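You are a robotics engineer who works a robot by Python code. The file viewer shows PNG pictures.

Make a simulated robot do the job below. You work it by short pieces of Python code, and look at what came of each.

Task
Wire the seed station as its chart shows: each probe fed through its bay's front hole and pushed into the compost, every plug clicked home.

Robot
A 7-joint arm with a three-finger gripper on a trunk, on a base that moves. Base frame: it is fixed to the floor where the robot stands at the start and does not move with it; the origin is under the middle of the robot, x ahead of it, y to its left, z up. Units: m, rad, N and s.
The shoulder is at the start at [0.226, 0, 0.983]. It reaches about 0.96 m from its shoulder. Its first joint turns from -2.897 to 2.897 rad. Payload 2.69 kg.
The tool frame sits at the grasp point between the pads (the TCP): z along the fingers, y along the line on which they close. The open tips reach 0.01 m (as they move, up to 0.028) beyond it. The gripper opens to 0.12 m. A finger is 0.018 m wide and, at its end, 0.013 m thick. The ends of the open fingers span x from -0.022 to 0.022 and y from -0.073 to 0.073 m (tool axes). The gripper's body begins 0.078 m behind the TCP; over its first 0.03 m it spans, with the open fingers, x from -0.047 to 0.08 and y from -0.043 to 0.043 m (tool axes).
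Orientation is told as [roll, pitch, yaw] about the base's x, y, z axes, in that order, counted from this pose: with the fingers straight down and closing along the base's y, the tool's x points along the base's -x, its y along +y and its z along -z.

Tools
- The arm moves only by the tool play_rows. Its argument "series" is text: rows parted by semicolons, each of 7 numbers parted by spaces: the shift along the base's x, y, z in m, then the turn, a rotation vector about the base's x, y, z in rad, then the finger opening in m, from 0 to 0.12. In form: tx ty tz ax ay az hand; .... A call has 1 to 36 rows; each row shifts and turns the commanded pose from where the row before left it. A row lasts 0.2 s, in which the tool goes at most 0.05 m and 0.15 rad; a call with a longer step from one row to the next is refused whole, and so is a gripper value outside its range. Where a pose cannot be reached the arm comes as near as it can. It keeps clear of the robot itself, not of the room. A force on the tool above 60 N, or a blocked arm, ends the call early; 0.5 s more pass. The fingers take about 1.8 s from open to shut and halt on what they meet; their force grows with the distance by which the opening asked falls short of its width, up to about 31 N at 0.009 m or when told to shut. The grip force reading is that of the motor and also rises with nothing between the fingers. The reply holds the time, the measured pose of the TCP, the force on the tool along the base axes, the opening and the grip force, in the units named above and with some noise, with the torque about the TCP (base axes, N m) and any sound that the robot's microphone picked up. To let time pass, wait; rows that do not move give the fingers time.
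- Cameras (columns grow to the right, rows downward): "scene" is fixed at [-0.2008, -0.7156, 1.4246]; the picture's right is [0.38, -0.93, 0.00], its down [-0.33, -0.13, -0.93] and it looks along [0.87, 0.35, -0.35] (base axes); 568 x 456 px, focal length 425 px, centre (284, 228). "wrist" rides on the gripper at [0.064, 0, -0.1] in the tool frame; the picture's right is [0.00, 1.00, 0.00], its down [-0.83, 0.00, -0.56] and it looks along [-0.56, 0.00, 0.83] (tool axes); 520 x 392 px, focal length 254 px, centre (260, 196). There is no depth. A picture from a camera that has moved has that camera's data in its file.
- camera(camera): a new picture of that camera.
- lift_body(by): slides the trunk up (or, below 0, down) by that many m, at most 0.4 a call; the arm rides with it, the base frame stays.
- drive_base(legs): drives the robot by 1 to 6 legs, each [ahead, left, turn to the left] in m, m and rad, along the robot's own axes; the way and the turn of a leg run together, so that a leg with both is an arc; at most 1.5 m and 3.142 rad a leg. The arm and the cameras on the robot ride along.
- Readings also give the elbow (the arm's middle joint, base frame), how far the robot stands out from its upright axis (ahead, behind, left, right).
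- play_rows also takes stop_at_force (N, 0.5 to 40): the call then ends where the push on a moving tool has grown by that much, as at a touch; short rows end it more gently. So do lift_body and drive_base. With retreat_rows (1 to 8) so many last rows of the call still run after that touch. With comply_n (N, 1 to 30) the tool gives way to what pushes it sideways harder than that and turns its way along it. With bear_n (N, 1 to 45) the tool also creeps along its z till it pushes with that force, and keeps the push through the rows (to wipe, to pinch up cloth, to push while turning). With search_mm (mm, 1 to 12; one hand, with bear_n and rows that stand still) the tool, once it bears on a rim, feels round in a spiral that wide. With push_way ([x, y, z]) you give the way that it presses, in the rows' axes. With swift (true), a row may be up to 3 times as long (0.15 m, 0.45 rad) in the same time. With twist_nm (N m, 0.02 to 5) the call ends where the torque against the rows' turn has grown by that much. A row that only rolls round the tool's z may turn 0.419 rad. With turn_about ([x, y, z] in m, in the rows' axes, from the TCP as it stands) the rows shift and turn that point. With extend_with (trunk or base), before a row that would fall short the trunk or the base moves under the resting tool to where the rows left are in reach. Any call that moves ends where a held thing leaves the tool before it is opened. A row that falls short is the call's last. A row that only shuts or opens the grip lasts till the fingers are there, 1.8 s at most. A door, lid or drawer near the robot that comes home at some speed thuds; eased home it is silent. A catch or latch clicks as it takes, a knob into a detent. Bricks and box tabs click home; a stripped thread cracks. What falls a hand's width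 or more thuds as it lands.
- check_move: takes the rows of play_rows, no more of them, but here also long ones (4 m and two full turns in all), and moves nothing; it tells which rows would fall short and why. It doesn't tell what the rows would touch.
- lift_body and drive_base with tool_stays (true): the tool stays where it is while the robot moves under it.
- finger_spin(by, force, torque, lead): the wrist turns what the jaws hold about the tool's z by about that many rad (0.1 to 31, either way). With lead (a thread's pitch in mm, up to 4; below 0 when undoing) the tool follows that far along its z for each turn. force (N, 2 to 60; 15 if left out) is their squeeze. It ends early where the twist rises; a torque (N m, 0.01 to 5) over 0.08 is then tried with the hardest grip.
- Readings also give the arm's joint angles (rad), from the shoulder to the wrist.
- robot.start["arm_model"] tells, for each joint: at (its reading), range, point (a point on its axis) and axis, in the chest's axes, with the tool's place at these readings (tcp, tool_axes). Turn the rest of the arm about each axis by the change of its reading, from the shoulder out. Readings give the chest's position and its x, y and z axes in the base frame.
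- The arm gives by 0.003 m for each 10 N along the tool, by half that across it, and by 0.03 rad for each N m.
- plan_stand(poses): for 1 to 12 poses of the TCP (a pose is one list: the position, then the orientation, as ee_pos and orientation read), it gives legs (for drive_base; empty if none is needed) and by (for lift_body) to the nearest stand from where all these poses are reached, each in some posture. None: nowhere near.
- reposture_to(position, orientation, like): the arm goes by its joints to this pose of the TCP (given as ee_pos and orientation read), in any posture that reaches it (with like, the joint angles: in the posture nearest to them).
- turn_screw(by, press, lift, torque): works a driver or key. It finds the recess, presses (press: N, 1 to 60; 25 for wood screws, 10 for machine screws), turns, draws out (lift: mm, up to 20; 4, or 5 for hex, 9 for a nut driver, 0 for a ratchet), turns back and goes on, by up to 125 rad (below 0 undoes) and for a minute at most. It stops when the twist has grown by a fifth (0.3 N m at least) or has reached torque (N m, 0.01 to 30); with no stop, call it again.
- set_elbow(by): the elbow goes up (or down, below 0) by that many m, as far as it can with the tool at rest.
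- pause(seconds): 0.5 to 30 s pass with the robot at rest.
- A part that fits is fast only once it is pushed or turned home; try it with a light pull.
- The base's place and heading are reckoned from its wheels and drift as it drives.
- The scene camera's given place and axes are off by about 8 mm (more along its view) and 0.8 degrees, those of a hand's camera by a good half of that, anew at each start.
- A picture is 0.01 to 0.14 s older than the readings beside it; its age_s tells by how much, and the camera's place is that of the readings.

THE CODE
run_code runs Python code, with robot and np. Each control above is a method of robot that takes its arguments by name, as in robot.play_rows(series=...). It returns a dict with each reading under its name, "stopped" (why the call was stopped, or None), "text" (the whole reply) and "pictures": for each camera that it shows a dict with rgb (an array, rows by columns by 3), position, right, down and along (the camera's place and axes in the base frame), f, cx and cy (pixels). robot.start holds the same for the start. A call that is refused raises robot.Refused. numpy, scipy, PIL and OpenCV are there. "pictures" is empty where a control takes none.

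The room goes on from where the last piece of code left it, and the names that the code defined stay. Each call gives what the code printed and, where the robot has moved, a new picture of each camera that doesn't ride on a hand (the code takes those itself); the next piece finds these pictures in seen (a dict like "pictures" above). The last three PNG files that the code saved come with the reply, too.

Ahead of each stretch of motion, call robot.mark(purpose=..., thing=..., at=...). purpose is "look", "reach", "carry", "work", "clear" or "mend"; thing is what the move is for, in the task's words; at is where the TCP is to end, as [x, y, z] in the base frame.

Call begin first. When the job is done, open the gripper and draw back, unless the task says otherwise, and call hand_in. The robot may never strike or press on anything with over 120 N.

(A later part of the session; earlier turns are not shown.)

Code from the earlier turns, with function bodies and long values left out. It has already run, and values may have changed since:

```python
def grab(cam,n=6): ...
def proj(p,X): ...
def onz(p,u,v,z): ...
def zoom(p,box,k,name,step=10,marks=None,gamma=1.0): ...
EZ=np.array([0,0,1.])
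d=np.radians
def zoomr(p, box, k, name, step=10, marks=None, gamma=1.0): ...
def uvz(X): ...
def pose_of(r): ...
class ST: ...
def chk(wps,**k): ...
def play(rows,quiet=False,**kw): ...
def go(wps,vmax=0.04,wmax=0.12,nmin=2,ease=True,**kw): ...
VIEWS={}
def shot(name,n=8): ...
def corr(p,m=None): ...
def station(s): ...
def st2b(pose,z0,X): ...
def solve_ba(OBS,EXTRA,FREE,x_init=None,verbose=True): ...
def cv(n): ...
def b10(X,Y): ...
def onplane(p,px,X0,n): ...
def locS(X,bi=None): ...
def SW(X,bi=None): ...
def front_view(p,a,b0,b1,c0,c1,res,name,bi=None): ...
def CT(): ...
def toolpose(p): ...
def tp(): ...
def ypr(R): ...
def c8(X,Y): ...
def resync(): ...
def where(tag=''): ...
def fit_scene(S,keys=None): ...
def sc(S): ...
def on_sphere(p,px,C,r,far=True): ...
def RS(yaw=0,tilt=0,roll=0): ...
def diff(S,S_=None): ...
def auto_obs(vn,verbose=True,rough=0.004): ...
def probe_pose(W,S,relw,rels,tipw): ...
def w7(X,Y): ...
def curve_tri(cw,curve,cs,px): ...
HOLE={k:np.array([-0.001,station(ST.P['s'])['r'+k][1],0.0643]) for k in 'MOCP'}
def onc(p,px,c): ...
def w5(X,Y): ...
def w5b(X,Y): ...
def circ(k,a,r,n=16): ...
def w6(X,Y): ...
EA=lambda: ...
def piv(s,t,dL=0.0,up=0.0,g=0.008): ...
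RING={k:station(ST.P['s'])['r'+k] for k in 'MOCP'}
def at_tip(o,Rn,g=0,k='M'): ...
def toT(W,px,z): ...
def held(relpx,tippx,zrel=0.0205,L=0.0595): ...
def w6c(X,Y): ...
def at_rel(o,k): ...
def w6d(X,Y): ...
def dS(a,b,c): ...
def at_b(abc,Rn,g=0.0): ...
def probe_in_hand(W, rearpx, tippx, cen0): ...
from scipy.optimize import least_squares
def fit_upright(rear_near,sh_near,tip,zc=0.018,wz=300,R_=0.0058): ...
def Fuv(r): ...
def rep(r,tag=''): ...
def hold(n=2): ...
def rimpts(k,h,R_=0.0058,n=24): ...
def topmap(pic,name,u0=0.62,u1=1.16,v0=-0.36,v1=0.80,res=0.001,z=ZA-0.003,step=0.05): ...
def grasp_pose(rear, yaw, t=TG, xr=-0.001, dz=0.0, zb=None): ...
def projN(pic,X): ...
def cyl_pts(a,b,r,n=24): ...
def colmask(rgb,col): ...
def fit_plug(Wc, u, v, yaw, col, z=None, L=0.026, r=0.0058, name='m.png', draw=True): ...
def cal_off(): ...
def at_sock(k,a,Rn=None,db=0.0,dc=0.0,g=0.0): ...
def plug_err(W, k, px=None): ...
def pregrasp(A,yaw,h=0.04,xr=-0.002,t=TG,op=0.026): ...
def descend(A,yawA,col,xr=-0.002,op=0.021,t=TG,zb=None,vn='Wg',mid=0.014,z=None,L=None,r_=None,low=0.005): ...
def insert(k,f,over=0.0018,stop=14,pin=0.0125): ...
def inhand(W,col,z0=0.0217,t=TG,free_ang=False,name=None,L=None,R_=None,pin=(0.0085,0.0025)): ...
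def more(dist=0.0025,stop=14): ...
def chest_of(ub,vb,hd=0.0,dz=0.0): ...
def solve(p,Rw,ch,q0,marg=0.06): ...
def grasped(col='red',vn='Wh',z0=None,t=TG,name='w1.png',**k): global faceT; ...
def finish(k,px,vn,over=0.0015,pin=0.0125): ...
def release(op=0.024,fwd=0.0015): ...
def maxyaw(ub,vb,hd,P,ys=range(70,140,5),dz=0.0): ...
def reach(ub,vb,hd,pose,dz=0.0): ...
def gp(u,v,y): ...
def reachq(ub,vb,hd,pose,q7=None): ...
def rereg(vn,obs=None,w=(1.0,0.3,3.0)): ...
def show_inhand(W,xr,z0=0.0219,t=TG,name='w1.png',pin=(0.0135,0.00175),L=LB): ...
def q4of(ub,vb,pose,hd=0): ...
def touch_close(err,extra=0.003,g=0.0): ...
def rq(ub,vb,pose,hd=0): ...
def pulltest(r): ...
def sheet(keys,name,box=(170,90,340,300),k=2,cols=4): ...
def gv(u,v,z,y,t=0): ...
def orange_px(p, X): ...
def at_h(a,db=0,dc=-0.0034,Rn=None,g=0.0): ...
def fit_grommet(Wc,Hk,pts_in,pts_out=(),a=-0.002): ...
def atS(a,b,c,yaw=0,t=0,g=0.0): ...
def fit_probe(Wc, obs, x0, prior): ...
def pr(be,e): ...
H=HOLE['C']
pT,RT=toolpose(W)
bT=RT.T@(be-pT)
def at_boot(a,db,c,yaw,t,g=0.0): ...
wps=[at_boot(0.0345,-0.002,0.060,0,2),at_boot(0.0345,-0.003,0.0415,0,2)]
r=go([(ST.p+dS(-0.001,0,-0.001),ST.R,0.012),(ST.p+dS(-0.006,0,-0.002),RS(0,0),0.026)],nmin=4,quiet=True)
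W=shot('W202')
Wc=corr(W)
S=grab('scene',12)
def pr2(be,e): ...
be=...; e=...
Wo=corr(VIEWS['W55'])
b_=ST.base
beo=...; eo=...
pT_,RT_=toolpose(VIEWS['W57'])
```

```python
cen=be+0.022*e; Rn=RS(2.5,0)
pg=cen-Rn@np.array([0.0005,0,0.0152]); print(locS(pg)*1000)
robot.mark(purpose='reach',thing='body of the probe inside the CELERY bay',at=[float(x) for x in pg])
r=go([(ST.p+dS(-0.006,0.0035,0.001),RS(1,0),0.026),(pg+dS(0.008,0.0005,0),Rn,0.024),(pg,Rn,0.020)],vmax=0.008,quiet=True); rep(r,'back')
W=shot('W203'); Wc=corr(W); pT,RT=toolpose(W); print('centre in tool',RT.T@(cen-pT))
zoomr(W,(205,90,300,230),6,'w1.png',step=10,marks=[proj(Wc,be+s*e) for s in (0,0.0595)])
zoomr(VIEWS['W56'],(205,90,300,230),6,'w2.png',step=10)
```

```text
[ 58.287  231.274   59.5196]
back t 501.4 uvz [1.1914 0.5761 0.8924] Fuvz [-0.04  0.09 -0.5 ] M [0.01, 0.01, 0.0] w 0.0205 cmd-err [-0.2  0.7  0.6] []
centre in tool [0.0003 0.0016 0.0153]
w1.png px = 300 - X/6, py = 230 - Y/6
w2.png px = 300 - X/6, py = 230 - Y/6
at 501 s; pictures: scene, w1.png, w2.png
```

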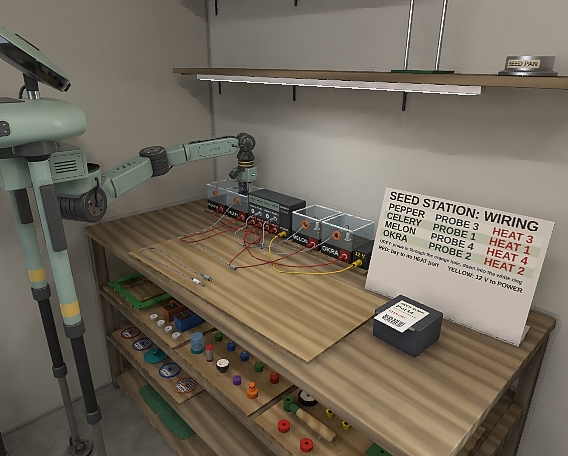

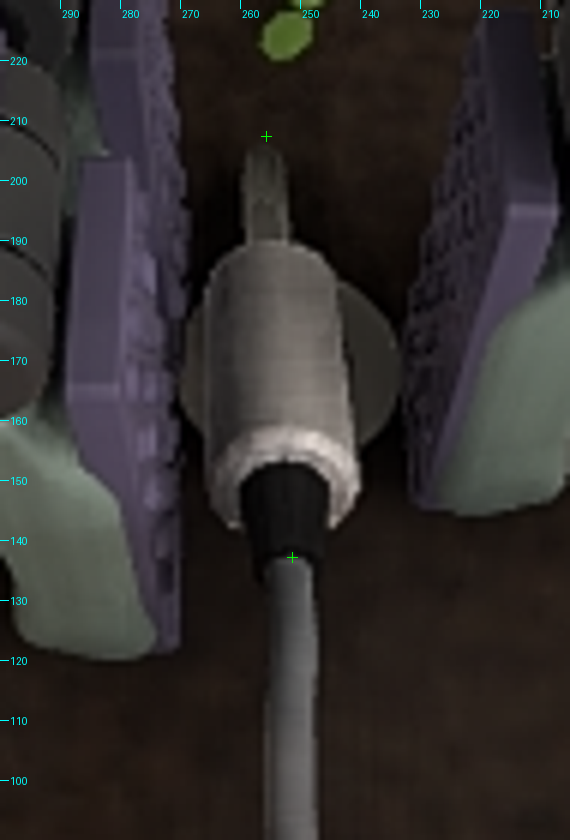

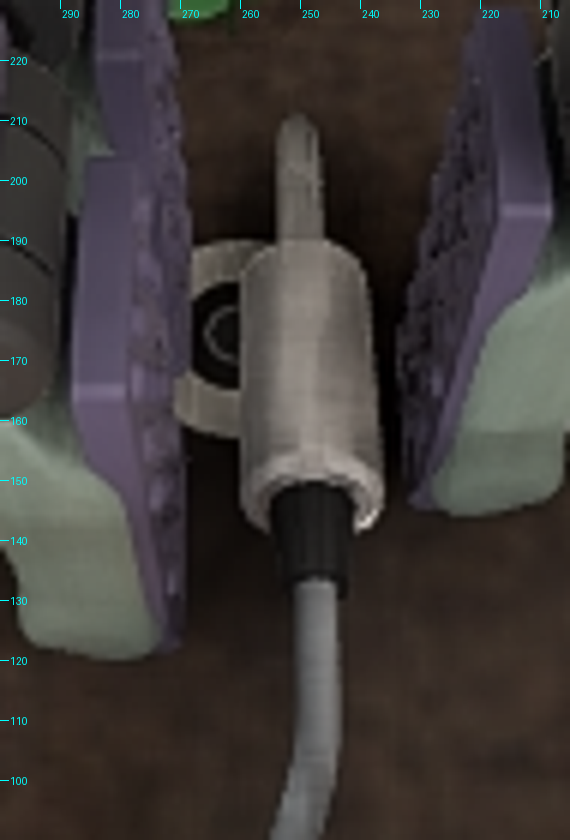

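```python
r=play([[0,0,0,0,0,0,0.008]],quiet=True); r=hold(); rep(r,'close'); print(r['grip_force'])
W=shot('W204'); pT,RT=toolpose(W)
tipT=RT.T@(be+0.0595*e-pT); tipT[1]=0; cT=RT.T@(cen-pT); cT[1]=0; print(tipT,cT)
Rn=RS(0,0); tgt=SW([0.115,H[1],0.078])-Rn@tipT
robot.mark(purpose='work',thing='probe, swivelled upright against the bay\'s back wall',at=[float(x) for x in SW([0.095,H[1],0.121])])
r=go([(ST.p+dS(0.002,0,0.012),RS(2,0),0.008),(tgt,Rn,0.008)],vmax=0.012,quiet=True); rep(r,'lift'); print(locS(np.array(r['ee_pos']))*1000,r['joint angles'])
W=shot('W205'); Wc=corr(W)
C_=CT(); zoomr(W,(205,90,300,230),6,'w1.png',step=10,marks=[proj(C_,tipT)])
S=grab('scene',12); zoom(S,(215,170,265,220),18,'s.png',step=5)
```

```text
close t 502.7 uvz [1.1915 0.5758 0.892 ] Fuvz [-0.09 -0.09 -0.1 ] M [-0.01, 0.01, -0.01] w 0.0112 cmd-err [-0.1  0.4  0.2] []
14.1
[-0.0341  0.      0.0295] [0.0008 0.     0.0159]
lift t 504.5 uvz [1.2144 0.5748 0.9393] Fuvz [0.7 0.4 0.3] M [0.03, -0.03, 0.0] w 0.0112 cmd-err [ 0.2 -0.9 -0.5] []
[ 81.038  230.4798 107.0207] [-0.37, 1.77, 1.52, 0.611, -1.649, -1.758, -0.253]
w1.png px = 300 - X/6, py = 230 - Y/6
at 504 s; pictures: scene, w1.png, s.png
```

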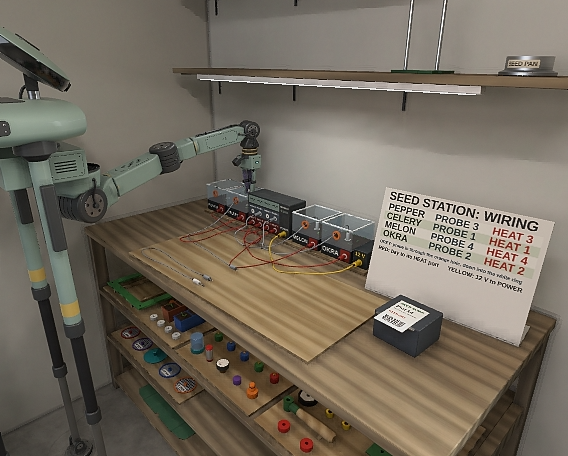

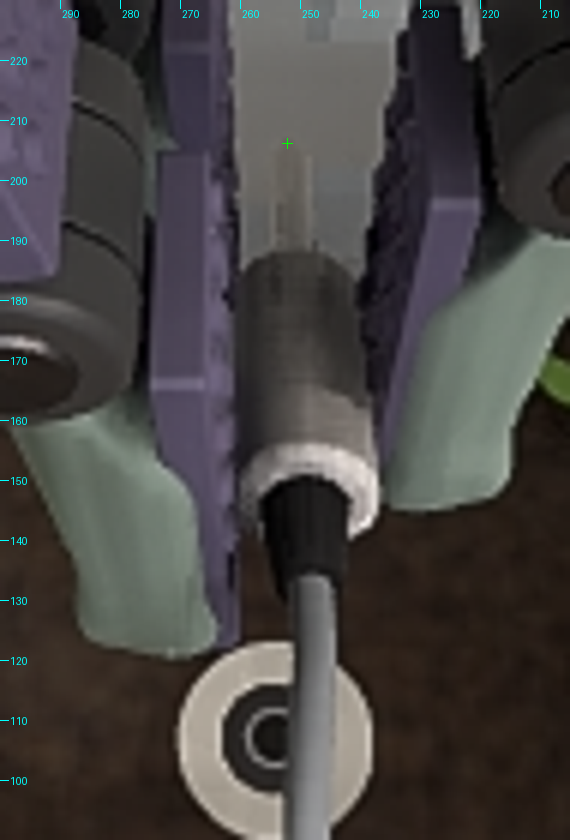

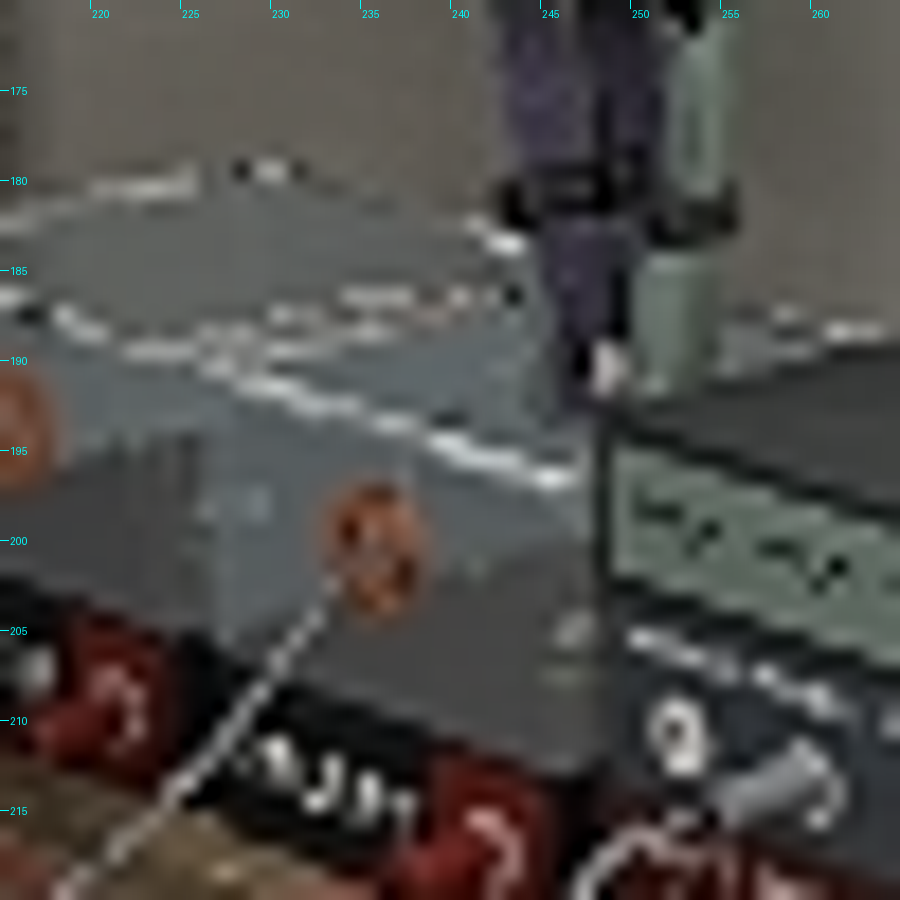

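```python
Rn=RS(0,3); tgt=SW([0.1225,H[1],0.078])-Rn@tipT
r=go([(tgt,Rn,0.008)],vmax=0.002,wmax=0.02,stop_at_force=2.0,quiet=True); rep(r,'touch')
W=shot('W206'); pT,RT=toolpose(W); print('tip',locS(pT+RT@tipT)*1000,ypr(RT),r['joint angles'])
zoomr(W,(205,90,300,230),6,'w1.png',step=10,marks=[proj(C_,tipT)])
```

```text
touch t 506.0 uvz [1.2203 0.5756 0.9374] Fuvz [ 0.56 -0.3  -0.1 ] M [-0.01, 0.0, 0.01] w 0.0112 cmd-err [ 0.1 -0.2 -0.6] []
tip [124.1999 230.2253  77.6937] [ 0.34  3.04 -0.02] [-0.4, 1.766, 1.511, 0.674, -1.634, -1.709, -0.284]
w1.png px = 300 - X/6, py = 230 - Y/6
at 506 s; pictures: scene, w1.png
```

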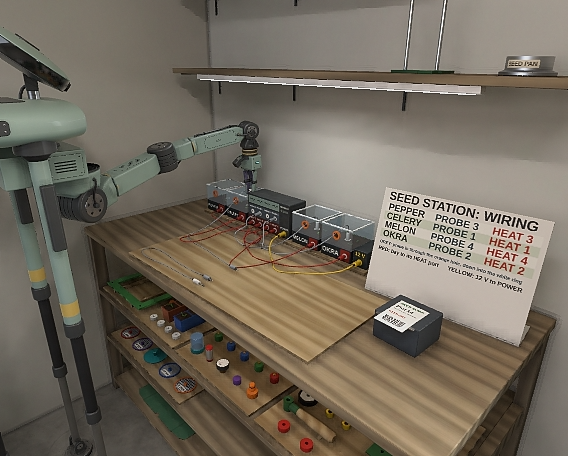

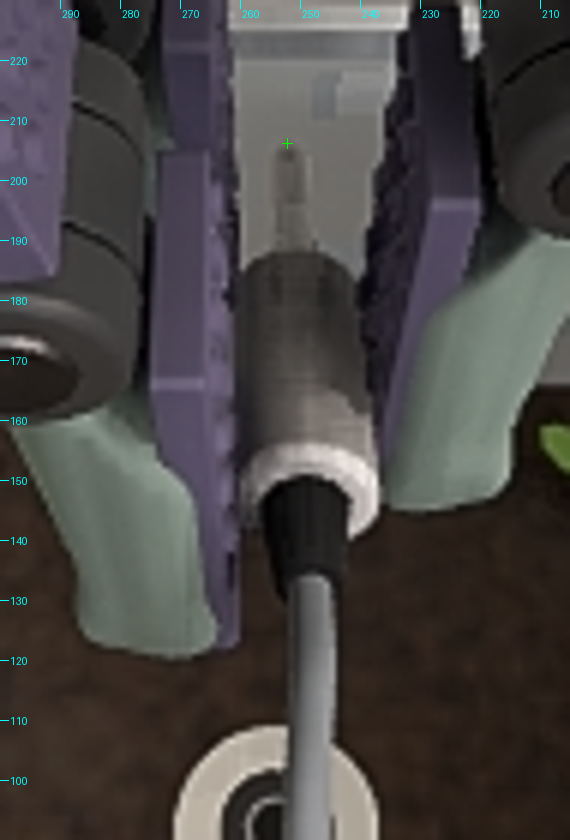

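```python
Wc=corr(W)
zoomr(W,(150,140,350,260),5,'w1.png',step=10,marks=[proj(Wc,SW([0.121,H[1]+db,c])) for db in (-0.045,-0.02,0,0.045) for c in (0.0295,0.0965)])
W58=VIEWS['W58']
zoomr(W58,(150,140,350,260),5,'w2.png',step=10,marks=[proj(corr(W58),SW([0.121,HOLE['O'][1]+db,c],2)) for db in (-0.045,-0.02,0,0.045) for c in (0.0295,0.0965)])
```

```text
w1.png px = 350 - X/5, py = 260 - Y/5
w2.png px = 350 - X/5, py = 260 - Y/5
at 506 s; pictures: w1.png, w2.png
```

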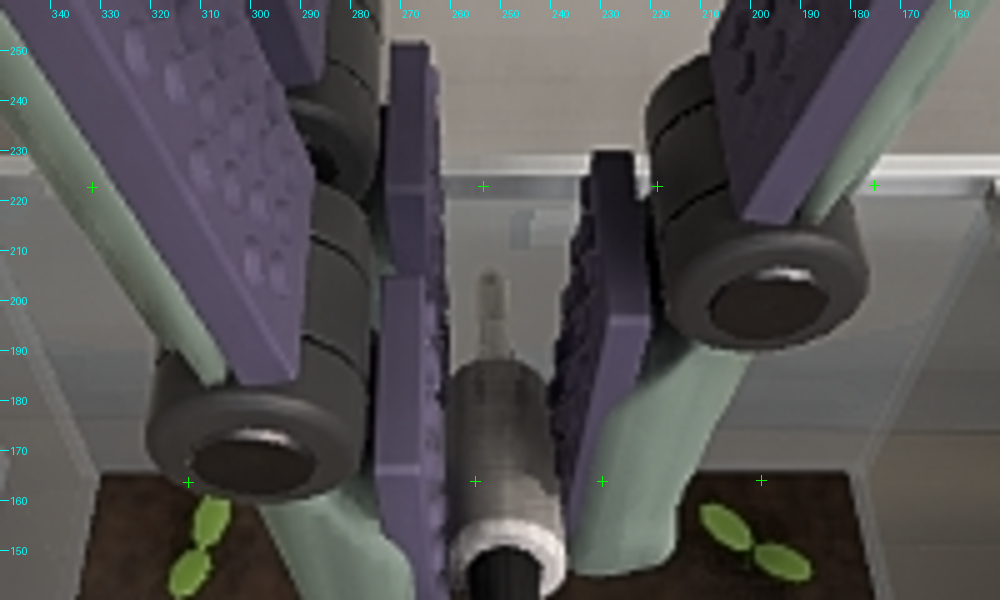

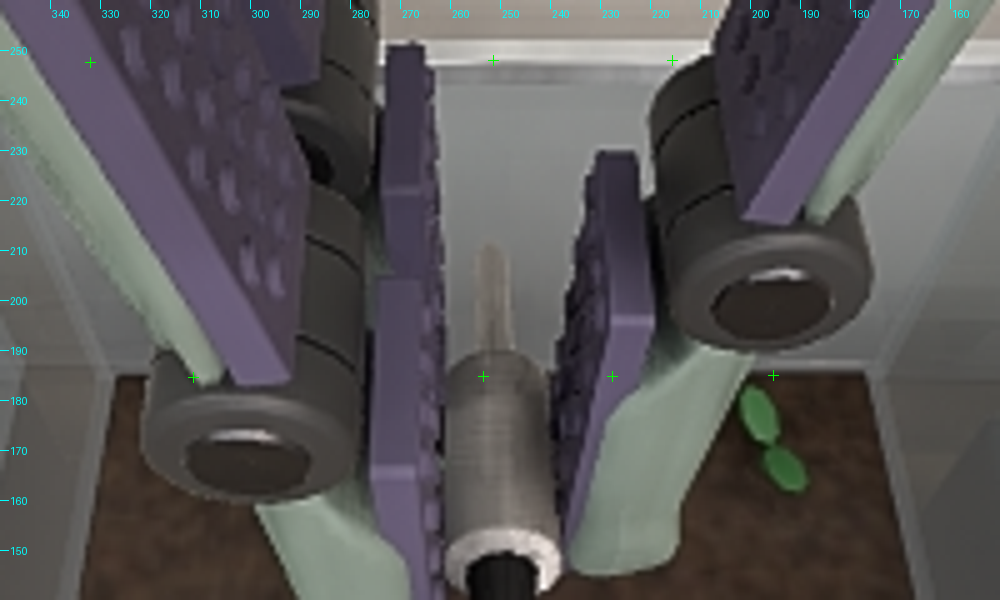

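```python
PpT=cT+(tipT-cT)*((-0.0065-cT[0])/(tipT[0]-cT[0])); L0=np.linalg.norm(tipT-PpT)
Tw=ST.p+ST.R@tipT+0.0012*EA(); print(PpT,L0,locS(Tw)*1000)
wps=[piv(22,4),piv(30,6),piv(38,8),piv(45,10)]
print([np.round(locS(w[0])*1000,1) for w in wps]); print(chk(wps)['text'])
r=go(wps,vmax=0.0025,wmax=0.03,stop_at_force=12,quiet=True); rep(r,'arc'); print(r['grip_force'],r['joint angles'])
W=shot('W207'); pT,RT=toolpose(W); print(locS(pT)*1000,ypr(RT))
zoomr(W,(215,110,290,220),8,'w1.png',step=5)
zoomr(VIEWS['W60'],(215,110,290,220),8,'w2.png',step=5)
S=grab('scene',12); zoom(S,(225,165,275,210),18,'s.png',step=5)
```

```text
[-0.0065  0.      0.0188] 0.029640239631094353 [123.7 231.4  78. ]
[array([ 88.4, 231.4, 107.4]), array([ 89.6, 231.4, 110.8]), array([ 91.3, 231.4, 113.9]), array([ 93.1, 231.4, 116.3])]
every row is in reach
every row is in reach
arc t 507.7 uvz [1.2232 0.5758 0.9485] Fuvz [-8.47 -0.01  0.7 ] M [0.11, 0.24, -0.01] w 0.0112 cmd-err [-3.2  0.  -0.1] []
15.0 [-0.499, 1.796, 1.524, 0.864, -1.651, -1.602, -0.374]
[ 90.9537 229.9996 115.6369] [0.21 9.34 0.12]
w1.png px = 290 - X/8, py = 220 - Y/8
w2.png px = 290 - X/8, py = 220 - Y/8
at 508 s; pictures: scene, w1.png, w2.png, s.png
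```

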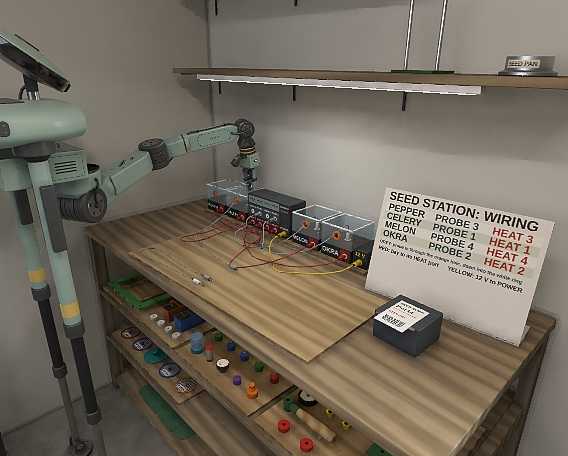

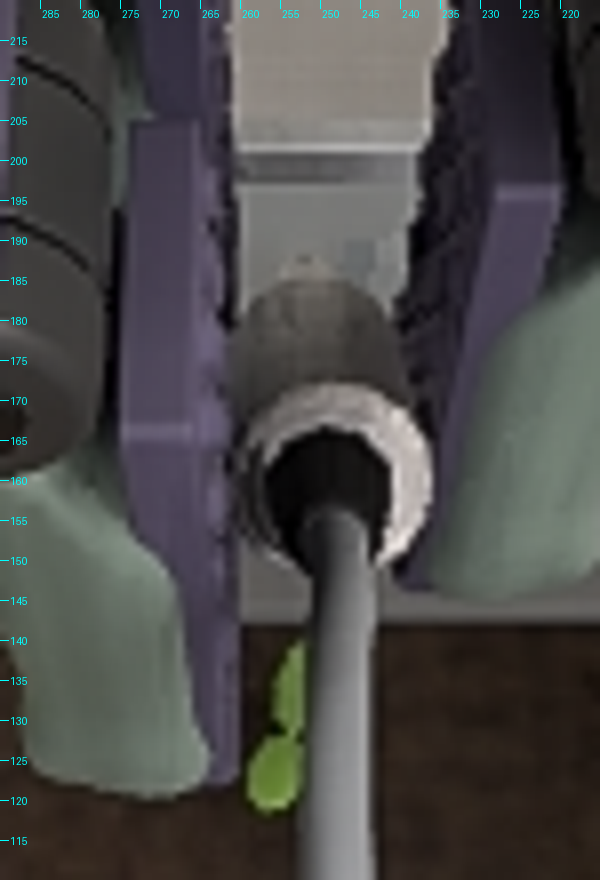

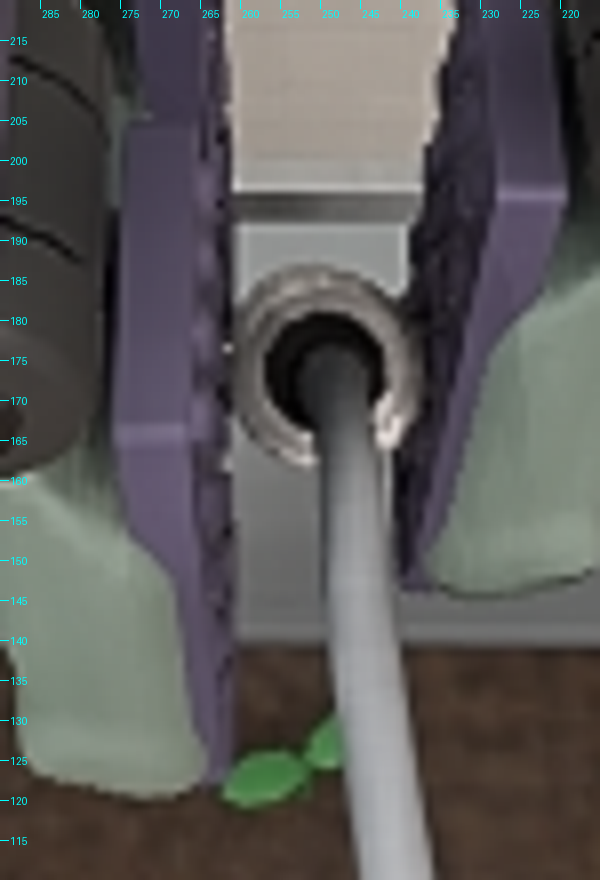

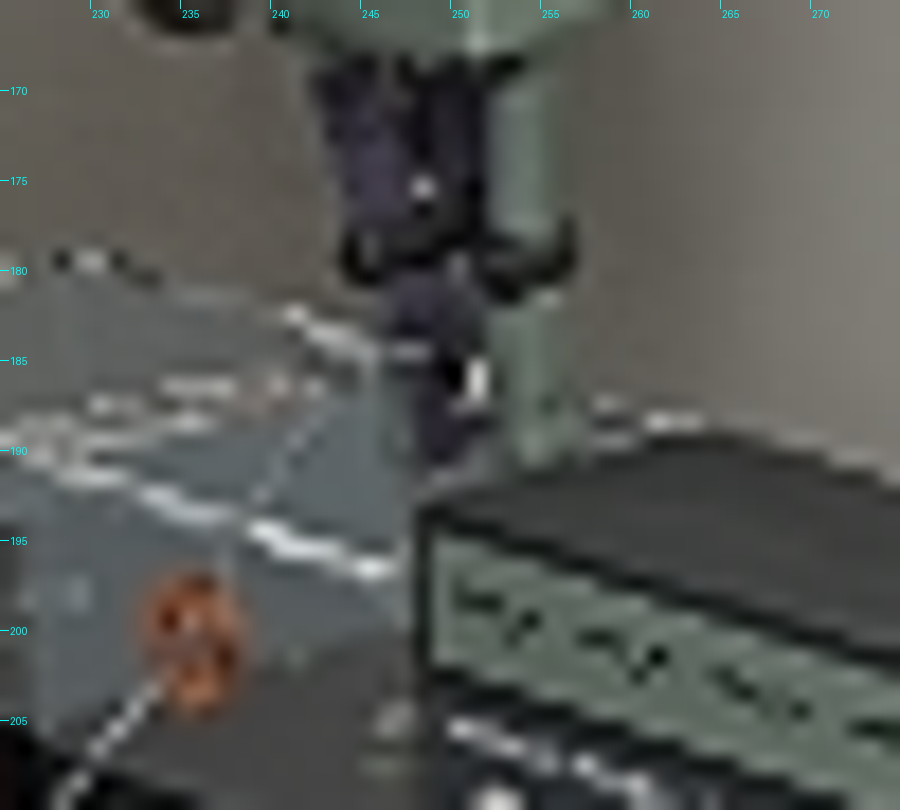

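```python
def fit_in_tool(obs,x0,wz=0.3,z_p=None):
    # obs: (distance from the body's centre toward the tip, offset along the side normal (toward tool -z / -x), py)
    C=CT()
    def f(q):
        ang=d(q[0]); c=np.array([q[1],0,q[2]])/1000; e=np.array([-np.cos(ang),0,np.sin(ang)]); n=np.array([-np.sin(ang),0,-np.cos(ang)])
        return [proj(C,c+s*e+o*n)[1]-py for s,o,py in obs]+[(q[2]-x0[2])*wz]
    o=least_squares(f,x0); q=o.x; ang=d(q[0]); c=np.array([q[1],0,q[2]])/1000; e=np.array([-np.cos(ang),0,np.sin(ang)])
    print('angle %.1f centre'%q[0],np.round(q[1:],1),'tip',np.round((c+0.0375*e)*1000,1),'res',np.round(o.fun,1)); return c,e
c0,e0=fit_in_tool([(-0.013,0.0058,155.8),(0.013,0.0058,188.2),(0.0375,0.0003,206.0),(-0.022,0.0015,134.3)],[21,0.8,15.9])
c1,e1=fit_in_tool([(-0.013,0.0058,172.0),(-0.013,-0.0058,148.5),(0.013,0.0058,185.3),(0.0375,0.0003,188.3)],[45,-1,15.0])
print('tip S',locS(pT+RT@(c1+0.0375*e1))*1000)
c2,e2=fit_in_tool([(-0.013,0.0058,186.5),(-0.013,-0.0058,161.5)],[55,-4,14.0],wz=1)
print(Fuv(r),r['moment'])
```

```text
angle 19.9 centre [ 1.7 17. ] tip [-33.5   0.   29.8] res [-0.3  1.  -0.5 -0.1  0.3]
angle 42.8 centre [ 0.3 15.7] tip [-27.3   0.   41.1] res [-0.3 -0.1  0.9 -0.5  0.2]
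tip S [124.5431 229.9864  79.4883]
angle 63.6 centre [-1. 14.] tip [-17.7   0.   47.6] res [-0.1  0.1 -0. ]
[-8.47 -0.01  0.7 ] [0.11, 0.24, -0.01]
at 508 s; pictures: none, as the robot has not moved
```

```python
PpT=c1.copy(); L0=0.0375
pm,Rm=pose_of(r); Tw=pm+Rm@(c1+0.0375*e1)+0.0010*EA(); Tw=Tw+((SW([0,H[1],0])-Tw)@np.cross(EZ,EA()))*np.cross(EZ,EA()); print(locS(Tw)*1000)
wps=[piv(37,10.5),piv(44,12),piv(52,14)]
print([np.round(locS(w[0])*1000,1) for w in wps]); print(chk(wps)['text'])
r=go(wps,vmax=0.0025,wmax=0.03,stop_at_force=14,quiet=True); rep(r,'arc'); print(r['grip_force'],r['joint angles'])
W=shot('W208'); pT,RT=toolpose(W); print(locS(pT)*1000,ypr(RT))
zoomr(W,(215,110,290,220),8,'w1.png',step=5)
S=grab('scene',12); zoom(S,(225,165,275,210),18,'s.png',step=5)
```

```text
[124.4333 231.4     80.0704]
[array([ 91.9, 231.4, 118.1]), array([ 94.5, 231.4, 121.5]), array([ 97.8, 231.4, 124.9])]
every row is in reach
every row is in reach
arc t 509.6 uvz [1.2304 0.5765 0.9564] Fuvz [-3.63 -0.67 -0.9 ] M [0.04, 0.14, -0.01] w 0.0112 cmd-err [-0.8  0.7 -0.8] []
13.9 [-0.546, 1.801, 1.503, 0.949, -1.623, -1.539, -0.415]
[ 96.704  229.7734 124.8155] [ 0.42 13.76 -0.11]
w1.png px = 290 - X/8, py = 220 - Y/8
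at 510 s; pictures: scene, w1.png, s.png
```

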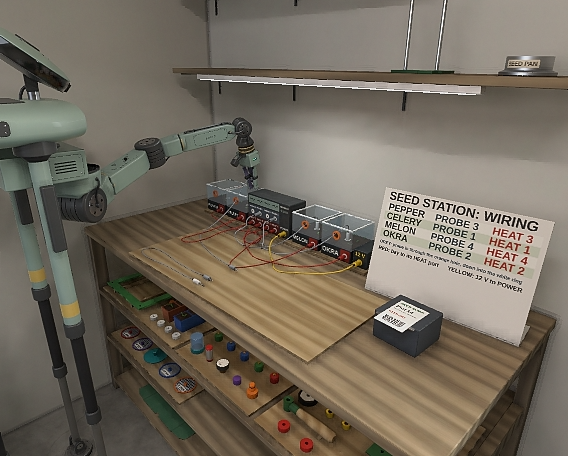

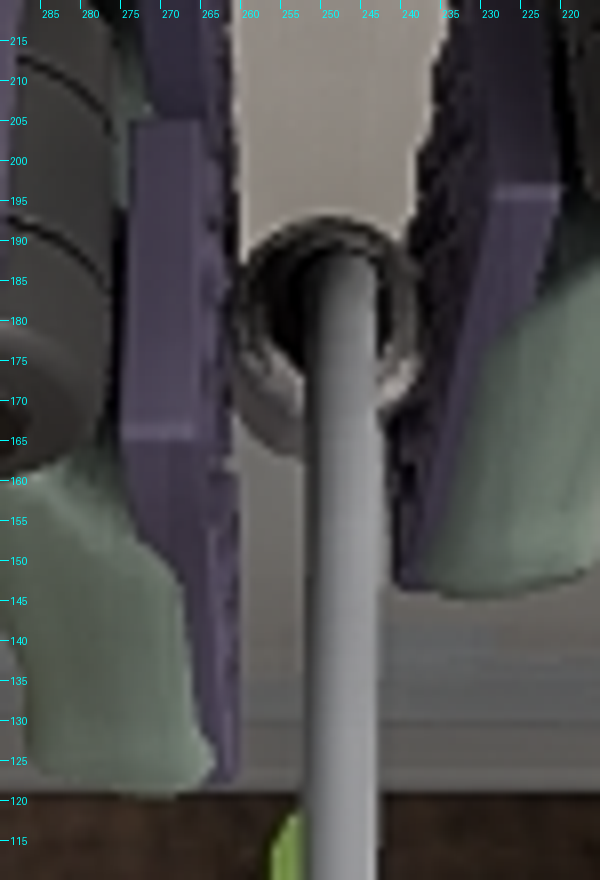

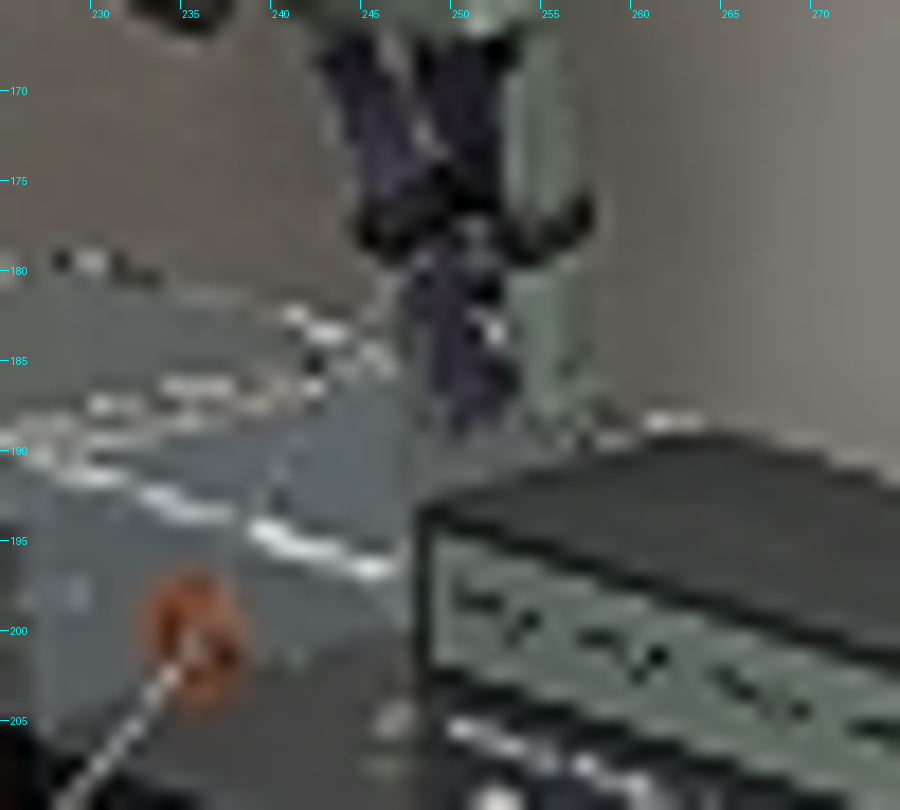

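```python
c2,e2=fit_in_tool([(-0.013,0.0058,193.0),(-0.013,-0.0058,167.3),(0.013,-0.0058,162.0)],[68,-1,15.7],wz=0.7)
print('tip S',locS(pT+RT@(c2+0.0375*e2))*1000)
for k in ('W61','W62'):
    zoomr(VIEWS[k],(215,110,290,220),8,k+'.png',step=5)
```

```text
angle 69.5 centre [-3.6 15.3] tip [-16.8   0.   50.4] res [-1.   0.8  0.1 -0.3]
tip S [124.9738 229.6985  79.8698]
W61.png px = 290 - X/8, py = 220 - Y/8
W62.png px = 290 - X/8, py = 220 - Y/8
at 510 s; pictures: W61.png, W62.png
```

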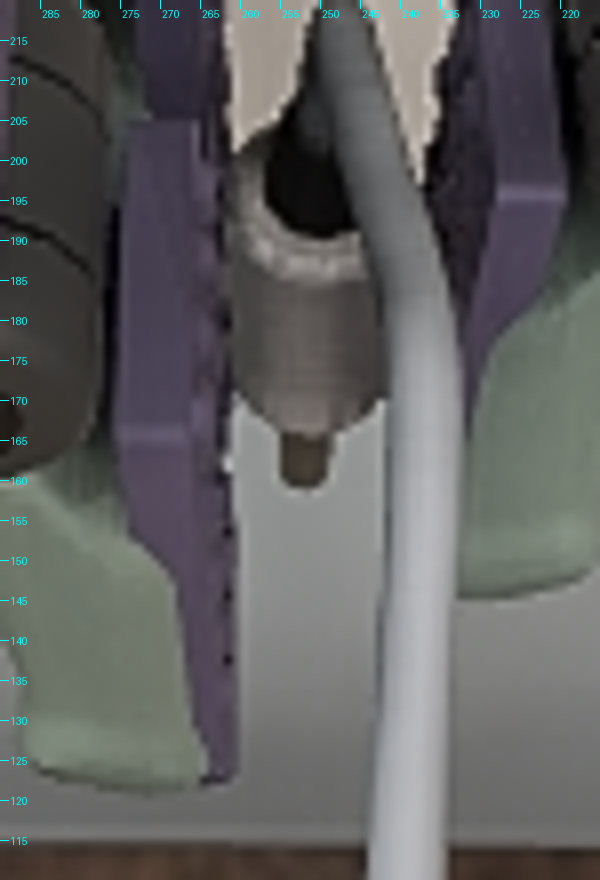

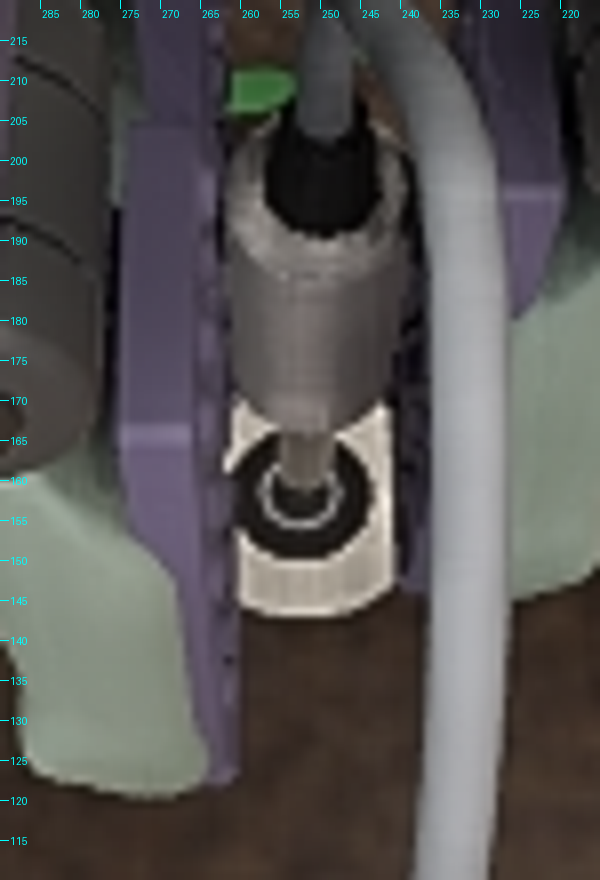

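```python
PpT=c2+0.004*e2; L0=0.0335
Tw=ST.p+ST.R@(c2+0.0375*e2)
wps=[piv(61,16),piv(67,19)]
print(locS(Tw)*1000,[np.round(locS(w[0])*1000,1) for w in wps]); print(chk(wps)['text'])
r=go(wps,vmax=0.002,wmax=0.025,stop_at_force=10,quiet=True); rep(r,'arc'); print(r['grip_force'],r['joint angles'])
W=shot('W209'); pT,RT=toolpose(W); print(locS(pT)*1000,ypr(RT))
zoomr(W,(215,110,290,220),8,'w1.png',step=5)
S=grab('scene',12); zoom(S,(225,165,275,210),18,'s.png',step=5)
```

```text
[126.2662 231.4     80.0578] [array([100. , 231.4, 126.2]), array([102.2, 231.4, 127.2])]
every row is in reach
every row is in reach
arc t 511.1 uvz [1.235  0.5743 0.9578] Fuvz [-3.09  0.1  -0.7 ] M [0.03, 0.06, 0.02] w 0.0112 cmd-err [-0.6 -1.5 -1.7] []
13.9 [-0.602, 1.796, 1.489, 1.056, -1.58, -1.457, -0.471]
[101.9225 230.636  126.6266] [ 0.47 19.01 -0.2 ]
w1.png px = 290 - X/8, py = 220 - Y/8
at 511 s; pictures: scene, w1.png, s.png
```

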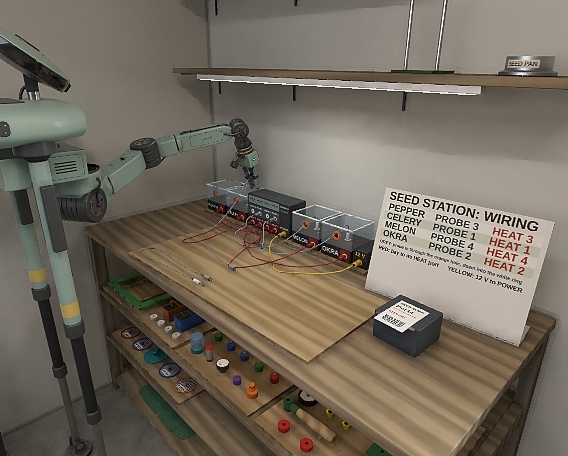

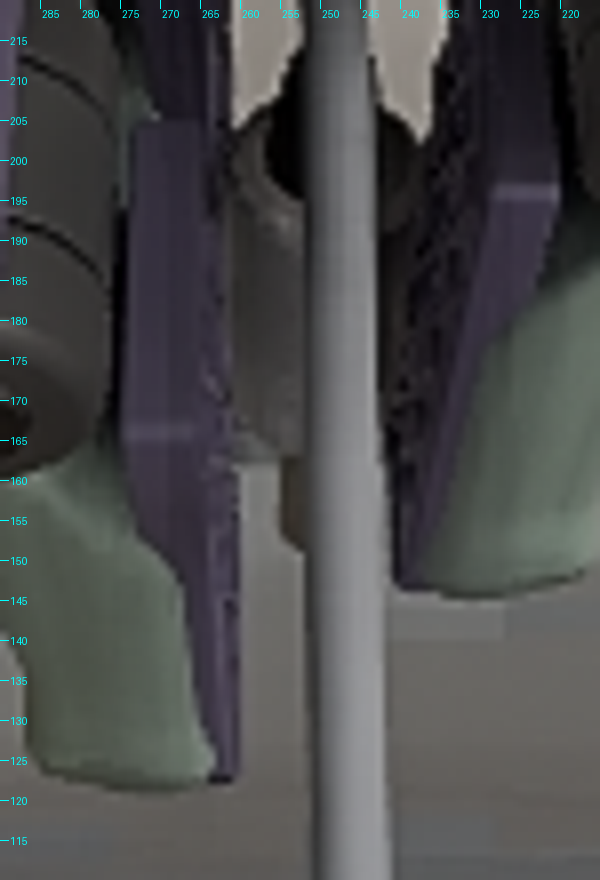

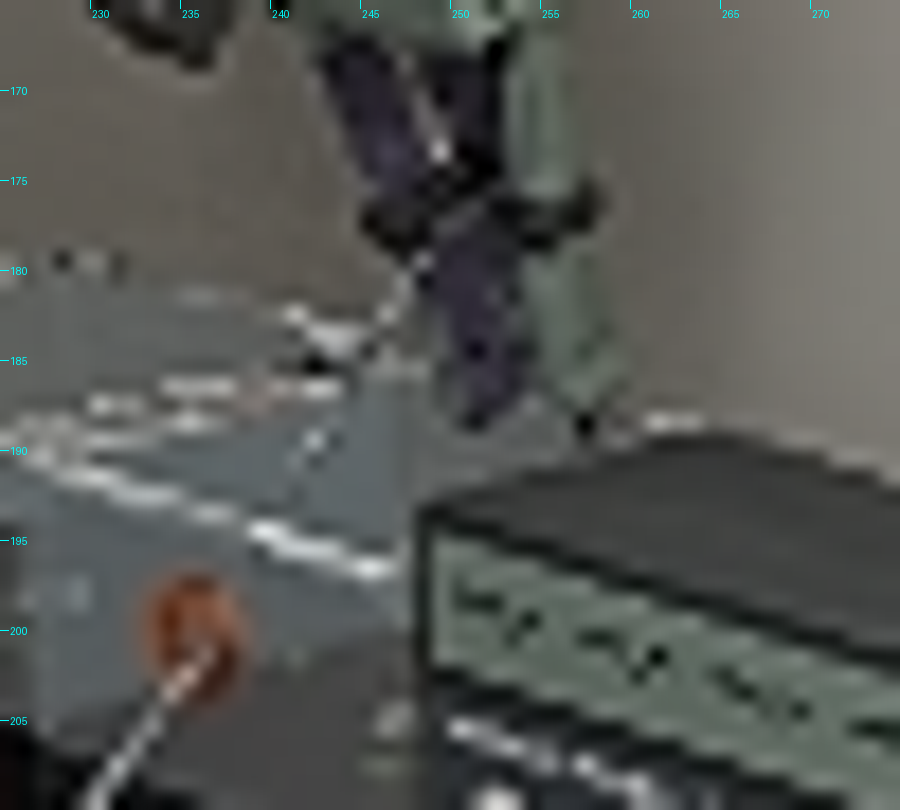

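```python
c3,e3=fit_in_tool([(-0.013,-0.0058,189.0),(0.013,-0.0058,162.5),(0.0372,-0.0008,150.8)],[86,-5,15.3],wz=0.7)
print('tip S',locS(pT+RT@(c3+0.0375*e3))*1000)
print('OKRA'); fit_in_tool([(-0.013,-0.0058,184.5),(0.013,-0.0058,165.5),(0.0372,-0.0008,159.0)],[86,-5,13],wz=0.7)
ang=np.degrees(np.arctan2(e3[2],-e3[0])); tl=np.clip(ang-90,-4,3)
tipT=c3+0.0375*e3; Rn=RS(0,tl)
def at_ring(da,db,dc,Rn,g=0.008,k='C'): return (SW(RING[k]+np.array([da,db,dc]))-Rn@tipT,Rn,g)
wps=[(ST.p+dS(-0.008,0,0.001),RS(0,16),0.008),at_ring(0.012,0,0.028,RS(0,4)),at_ring(0,0,0.007,Rn)]
robot.mark(purpose='carry',thing='probe to the white ring of the CELERY bay',at=[float(x) for x in wps[-1][0]])
print(chk(wps)['text'])
r=go(wps,vmax=0.008,wmax=0.07,quiet=True); rep(r,'ring')
W=shot('W210'); Wc=corr(W); pT,RT=toolpose(W); print(locS(pT)*1000,ypr(RT),'tip',(locS(pT+RT@tipT)-RING['C'])*1000)
zoomr(W,(215,110,290,220),8,'w1.png',step=5,marks=[proj(Wc,SW(RING['C'])),proj(C_,tipT)])
```

```text
angle 92.5 centre [-8.6 15.3] tip [-7.   0.  52.8] res [ 0.  -0.1  0.   0. ]
tip S [125.6969 230.4898  79.0017]
OKRA
angle 83.2 centre [-7.4 13. ] tip [-11.9   0.   50.3] res [ 0.2 -0.4  0.2  0. ]
every row is in reach
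every row is in reach
ring t 513.4 uvz [1.1899 0.5755 0.9218] Fuvz [ 0.45  0.73 -0.8 ] M [-0.01, 0.01, 0.0] w 0.0112 cmd-err [ 0.3 -0.  -0.2] []
[ 55.7405 230.0144  88.7941] [ 0.36  2.91 -0.15] tip [-0.2242 -1.5279  6.1442]
w1.png px = 290 - X/8, py = 220 - Y/8
at 513 s; pictures: scene, w1.png
```

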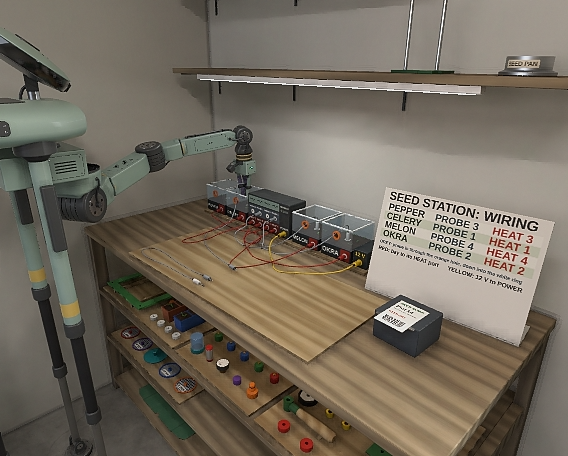

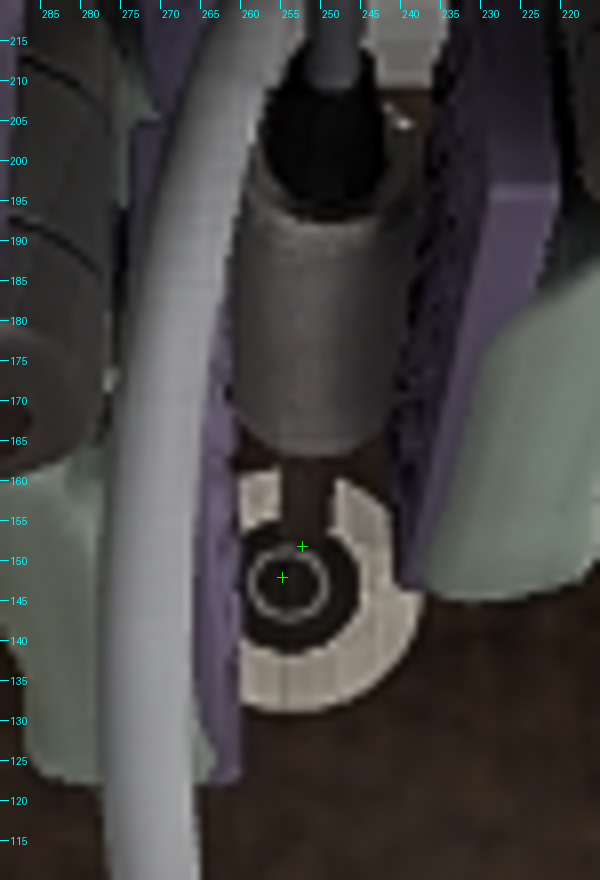

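```python
Rm_=onz(Wc,254.1,147.0,ST.P['z0']+RING['C'][2]); tp_=pT+RT@(tipT+np.array([0,-0.0003,0]))
dl=locS(Rm_)-locS(tp_); print(dl*1000)
robot.mark(purpose='work',thing='probe, pushed into the compost through the white ring',at=[float(x) for x in SW(RING['C']+np.array([0,0,0.032]))])
r=go([(ST.p+dS(dl[0],dl[1],-0.003),ST.R,0.008),(ST.p+dS(dl[0],dl[1],-0.0185),ST.R,0.008)],vmax=0.003,stop_at_force=3.5,quiet=True); rep(r,'in')
W=shot('W211'); Wc=corr(W); pT,RT=toolpose(W); print(locS(pT)*1000,ypr(RT),'tip',(locS(pT+RT@tipT)-RING['C'])*1000)
zoomr(W,(215,110,290,220),8,'w1.png',step=5,marks=[proj(Wc,SW(RING['C'])),proj(C_,tipT)])
```

```text
[-0.3487  1.455  -6.145 ]
in t 515.9 uvz [1.1905 0.5756 0.9059] Fuvz [0.25 0.43 0.5 ] M [-0.03, -0.01, 0.02] w 0.0112 cmd-err [0. 0. 0.] ['stopped in row 9: the force on the tool chang']
[ 56.9131 232.0254  73.6232] [ 0.3   3.01 -0.13] tip [ 1.0461  0.4965 -9.0087]
w1.png px = 290 - X/8, py = 220 - Y/8
at 516 s; pictures: scene, w1.png
```

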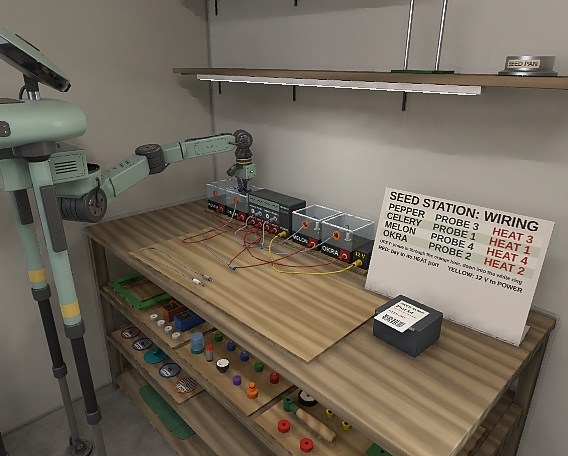

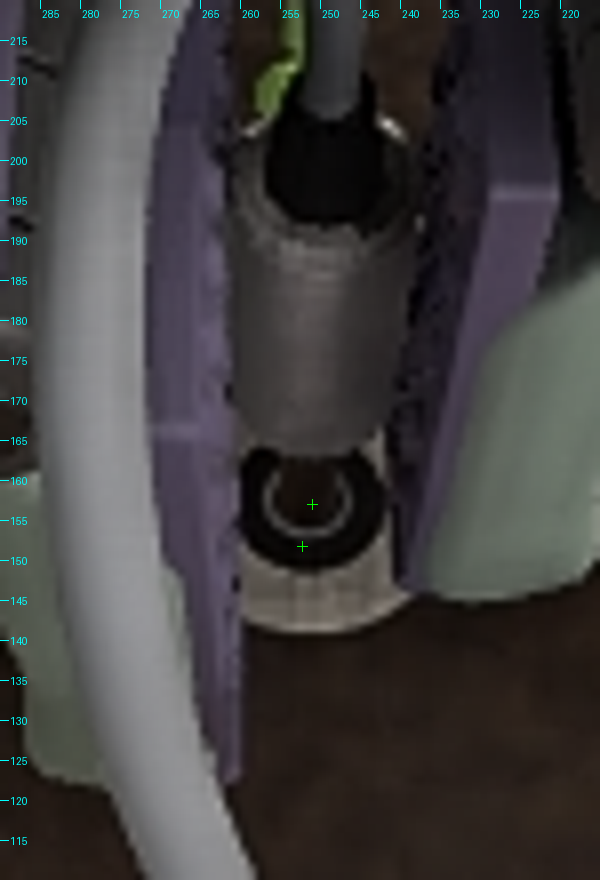

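```python
r=go([(ST.p+dS(0,0,-0.0185),ST.R,0.008)],vmax=0.003,stop_at_force=13,quiet=True); rep(r,'push')
W=shot('W212'); Wc=corr(W); pT,RT=toolpose(W); print(locS(pT)*1000,ypr(RT),'tip',(locS(pT+RT@tipT)-RING['C'])*1000,r['grip_force'])
zoomr(W,(215,110,290,220),8,'w1.png',step=5,marks=[proj(Wc,SW(RING['C']))])
zoomr(VIEWS['W70'],(215,110,290,220),8,'w2.png',step=5)
```

```text
push t 518.4 uvz [1.1907 0.5756 0.8941] Fuvz [4.98 1.57 2.5 ] M [-0.02, -0.1, 0.02] w 0.0112 cmd-err [0. 0. 0.] ['stopped in row 9: the force on the tool chang']
[ 58.0667 230.7784  61.8317] [ 0.44  2.77 -0.13] tip [  1.9787  -0.7317 -20.8408] 13.4
w1.png px = 290 - X/8, py = 220 - Y/8
w2.png px = 290 - X/8, py = 220 - Y/8
at 518 s; pictures: scene, w1.png, w2.png
```

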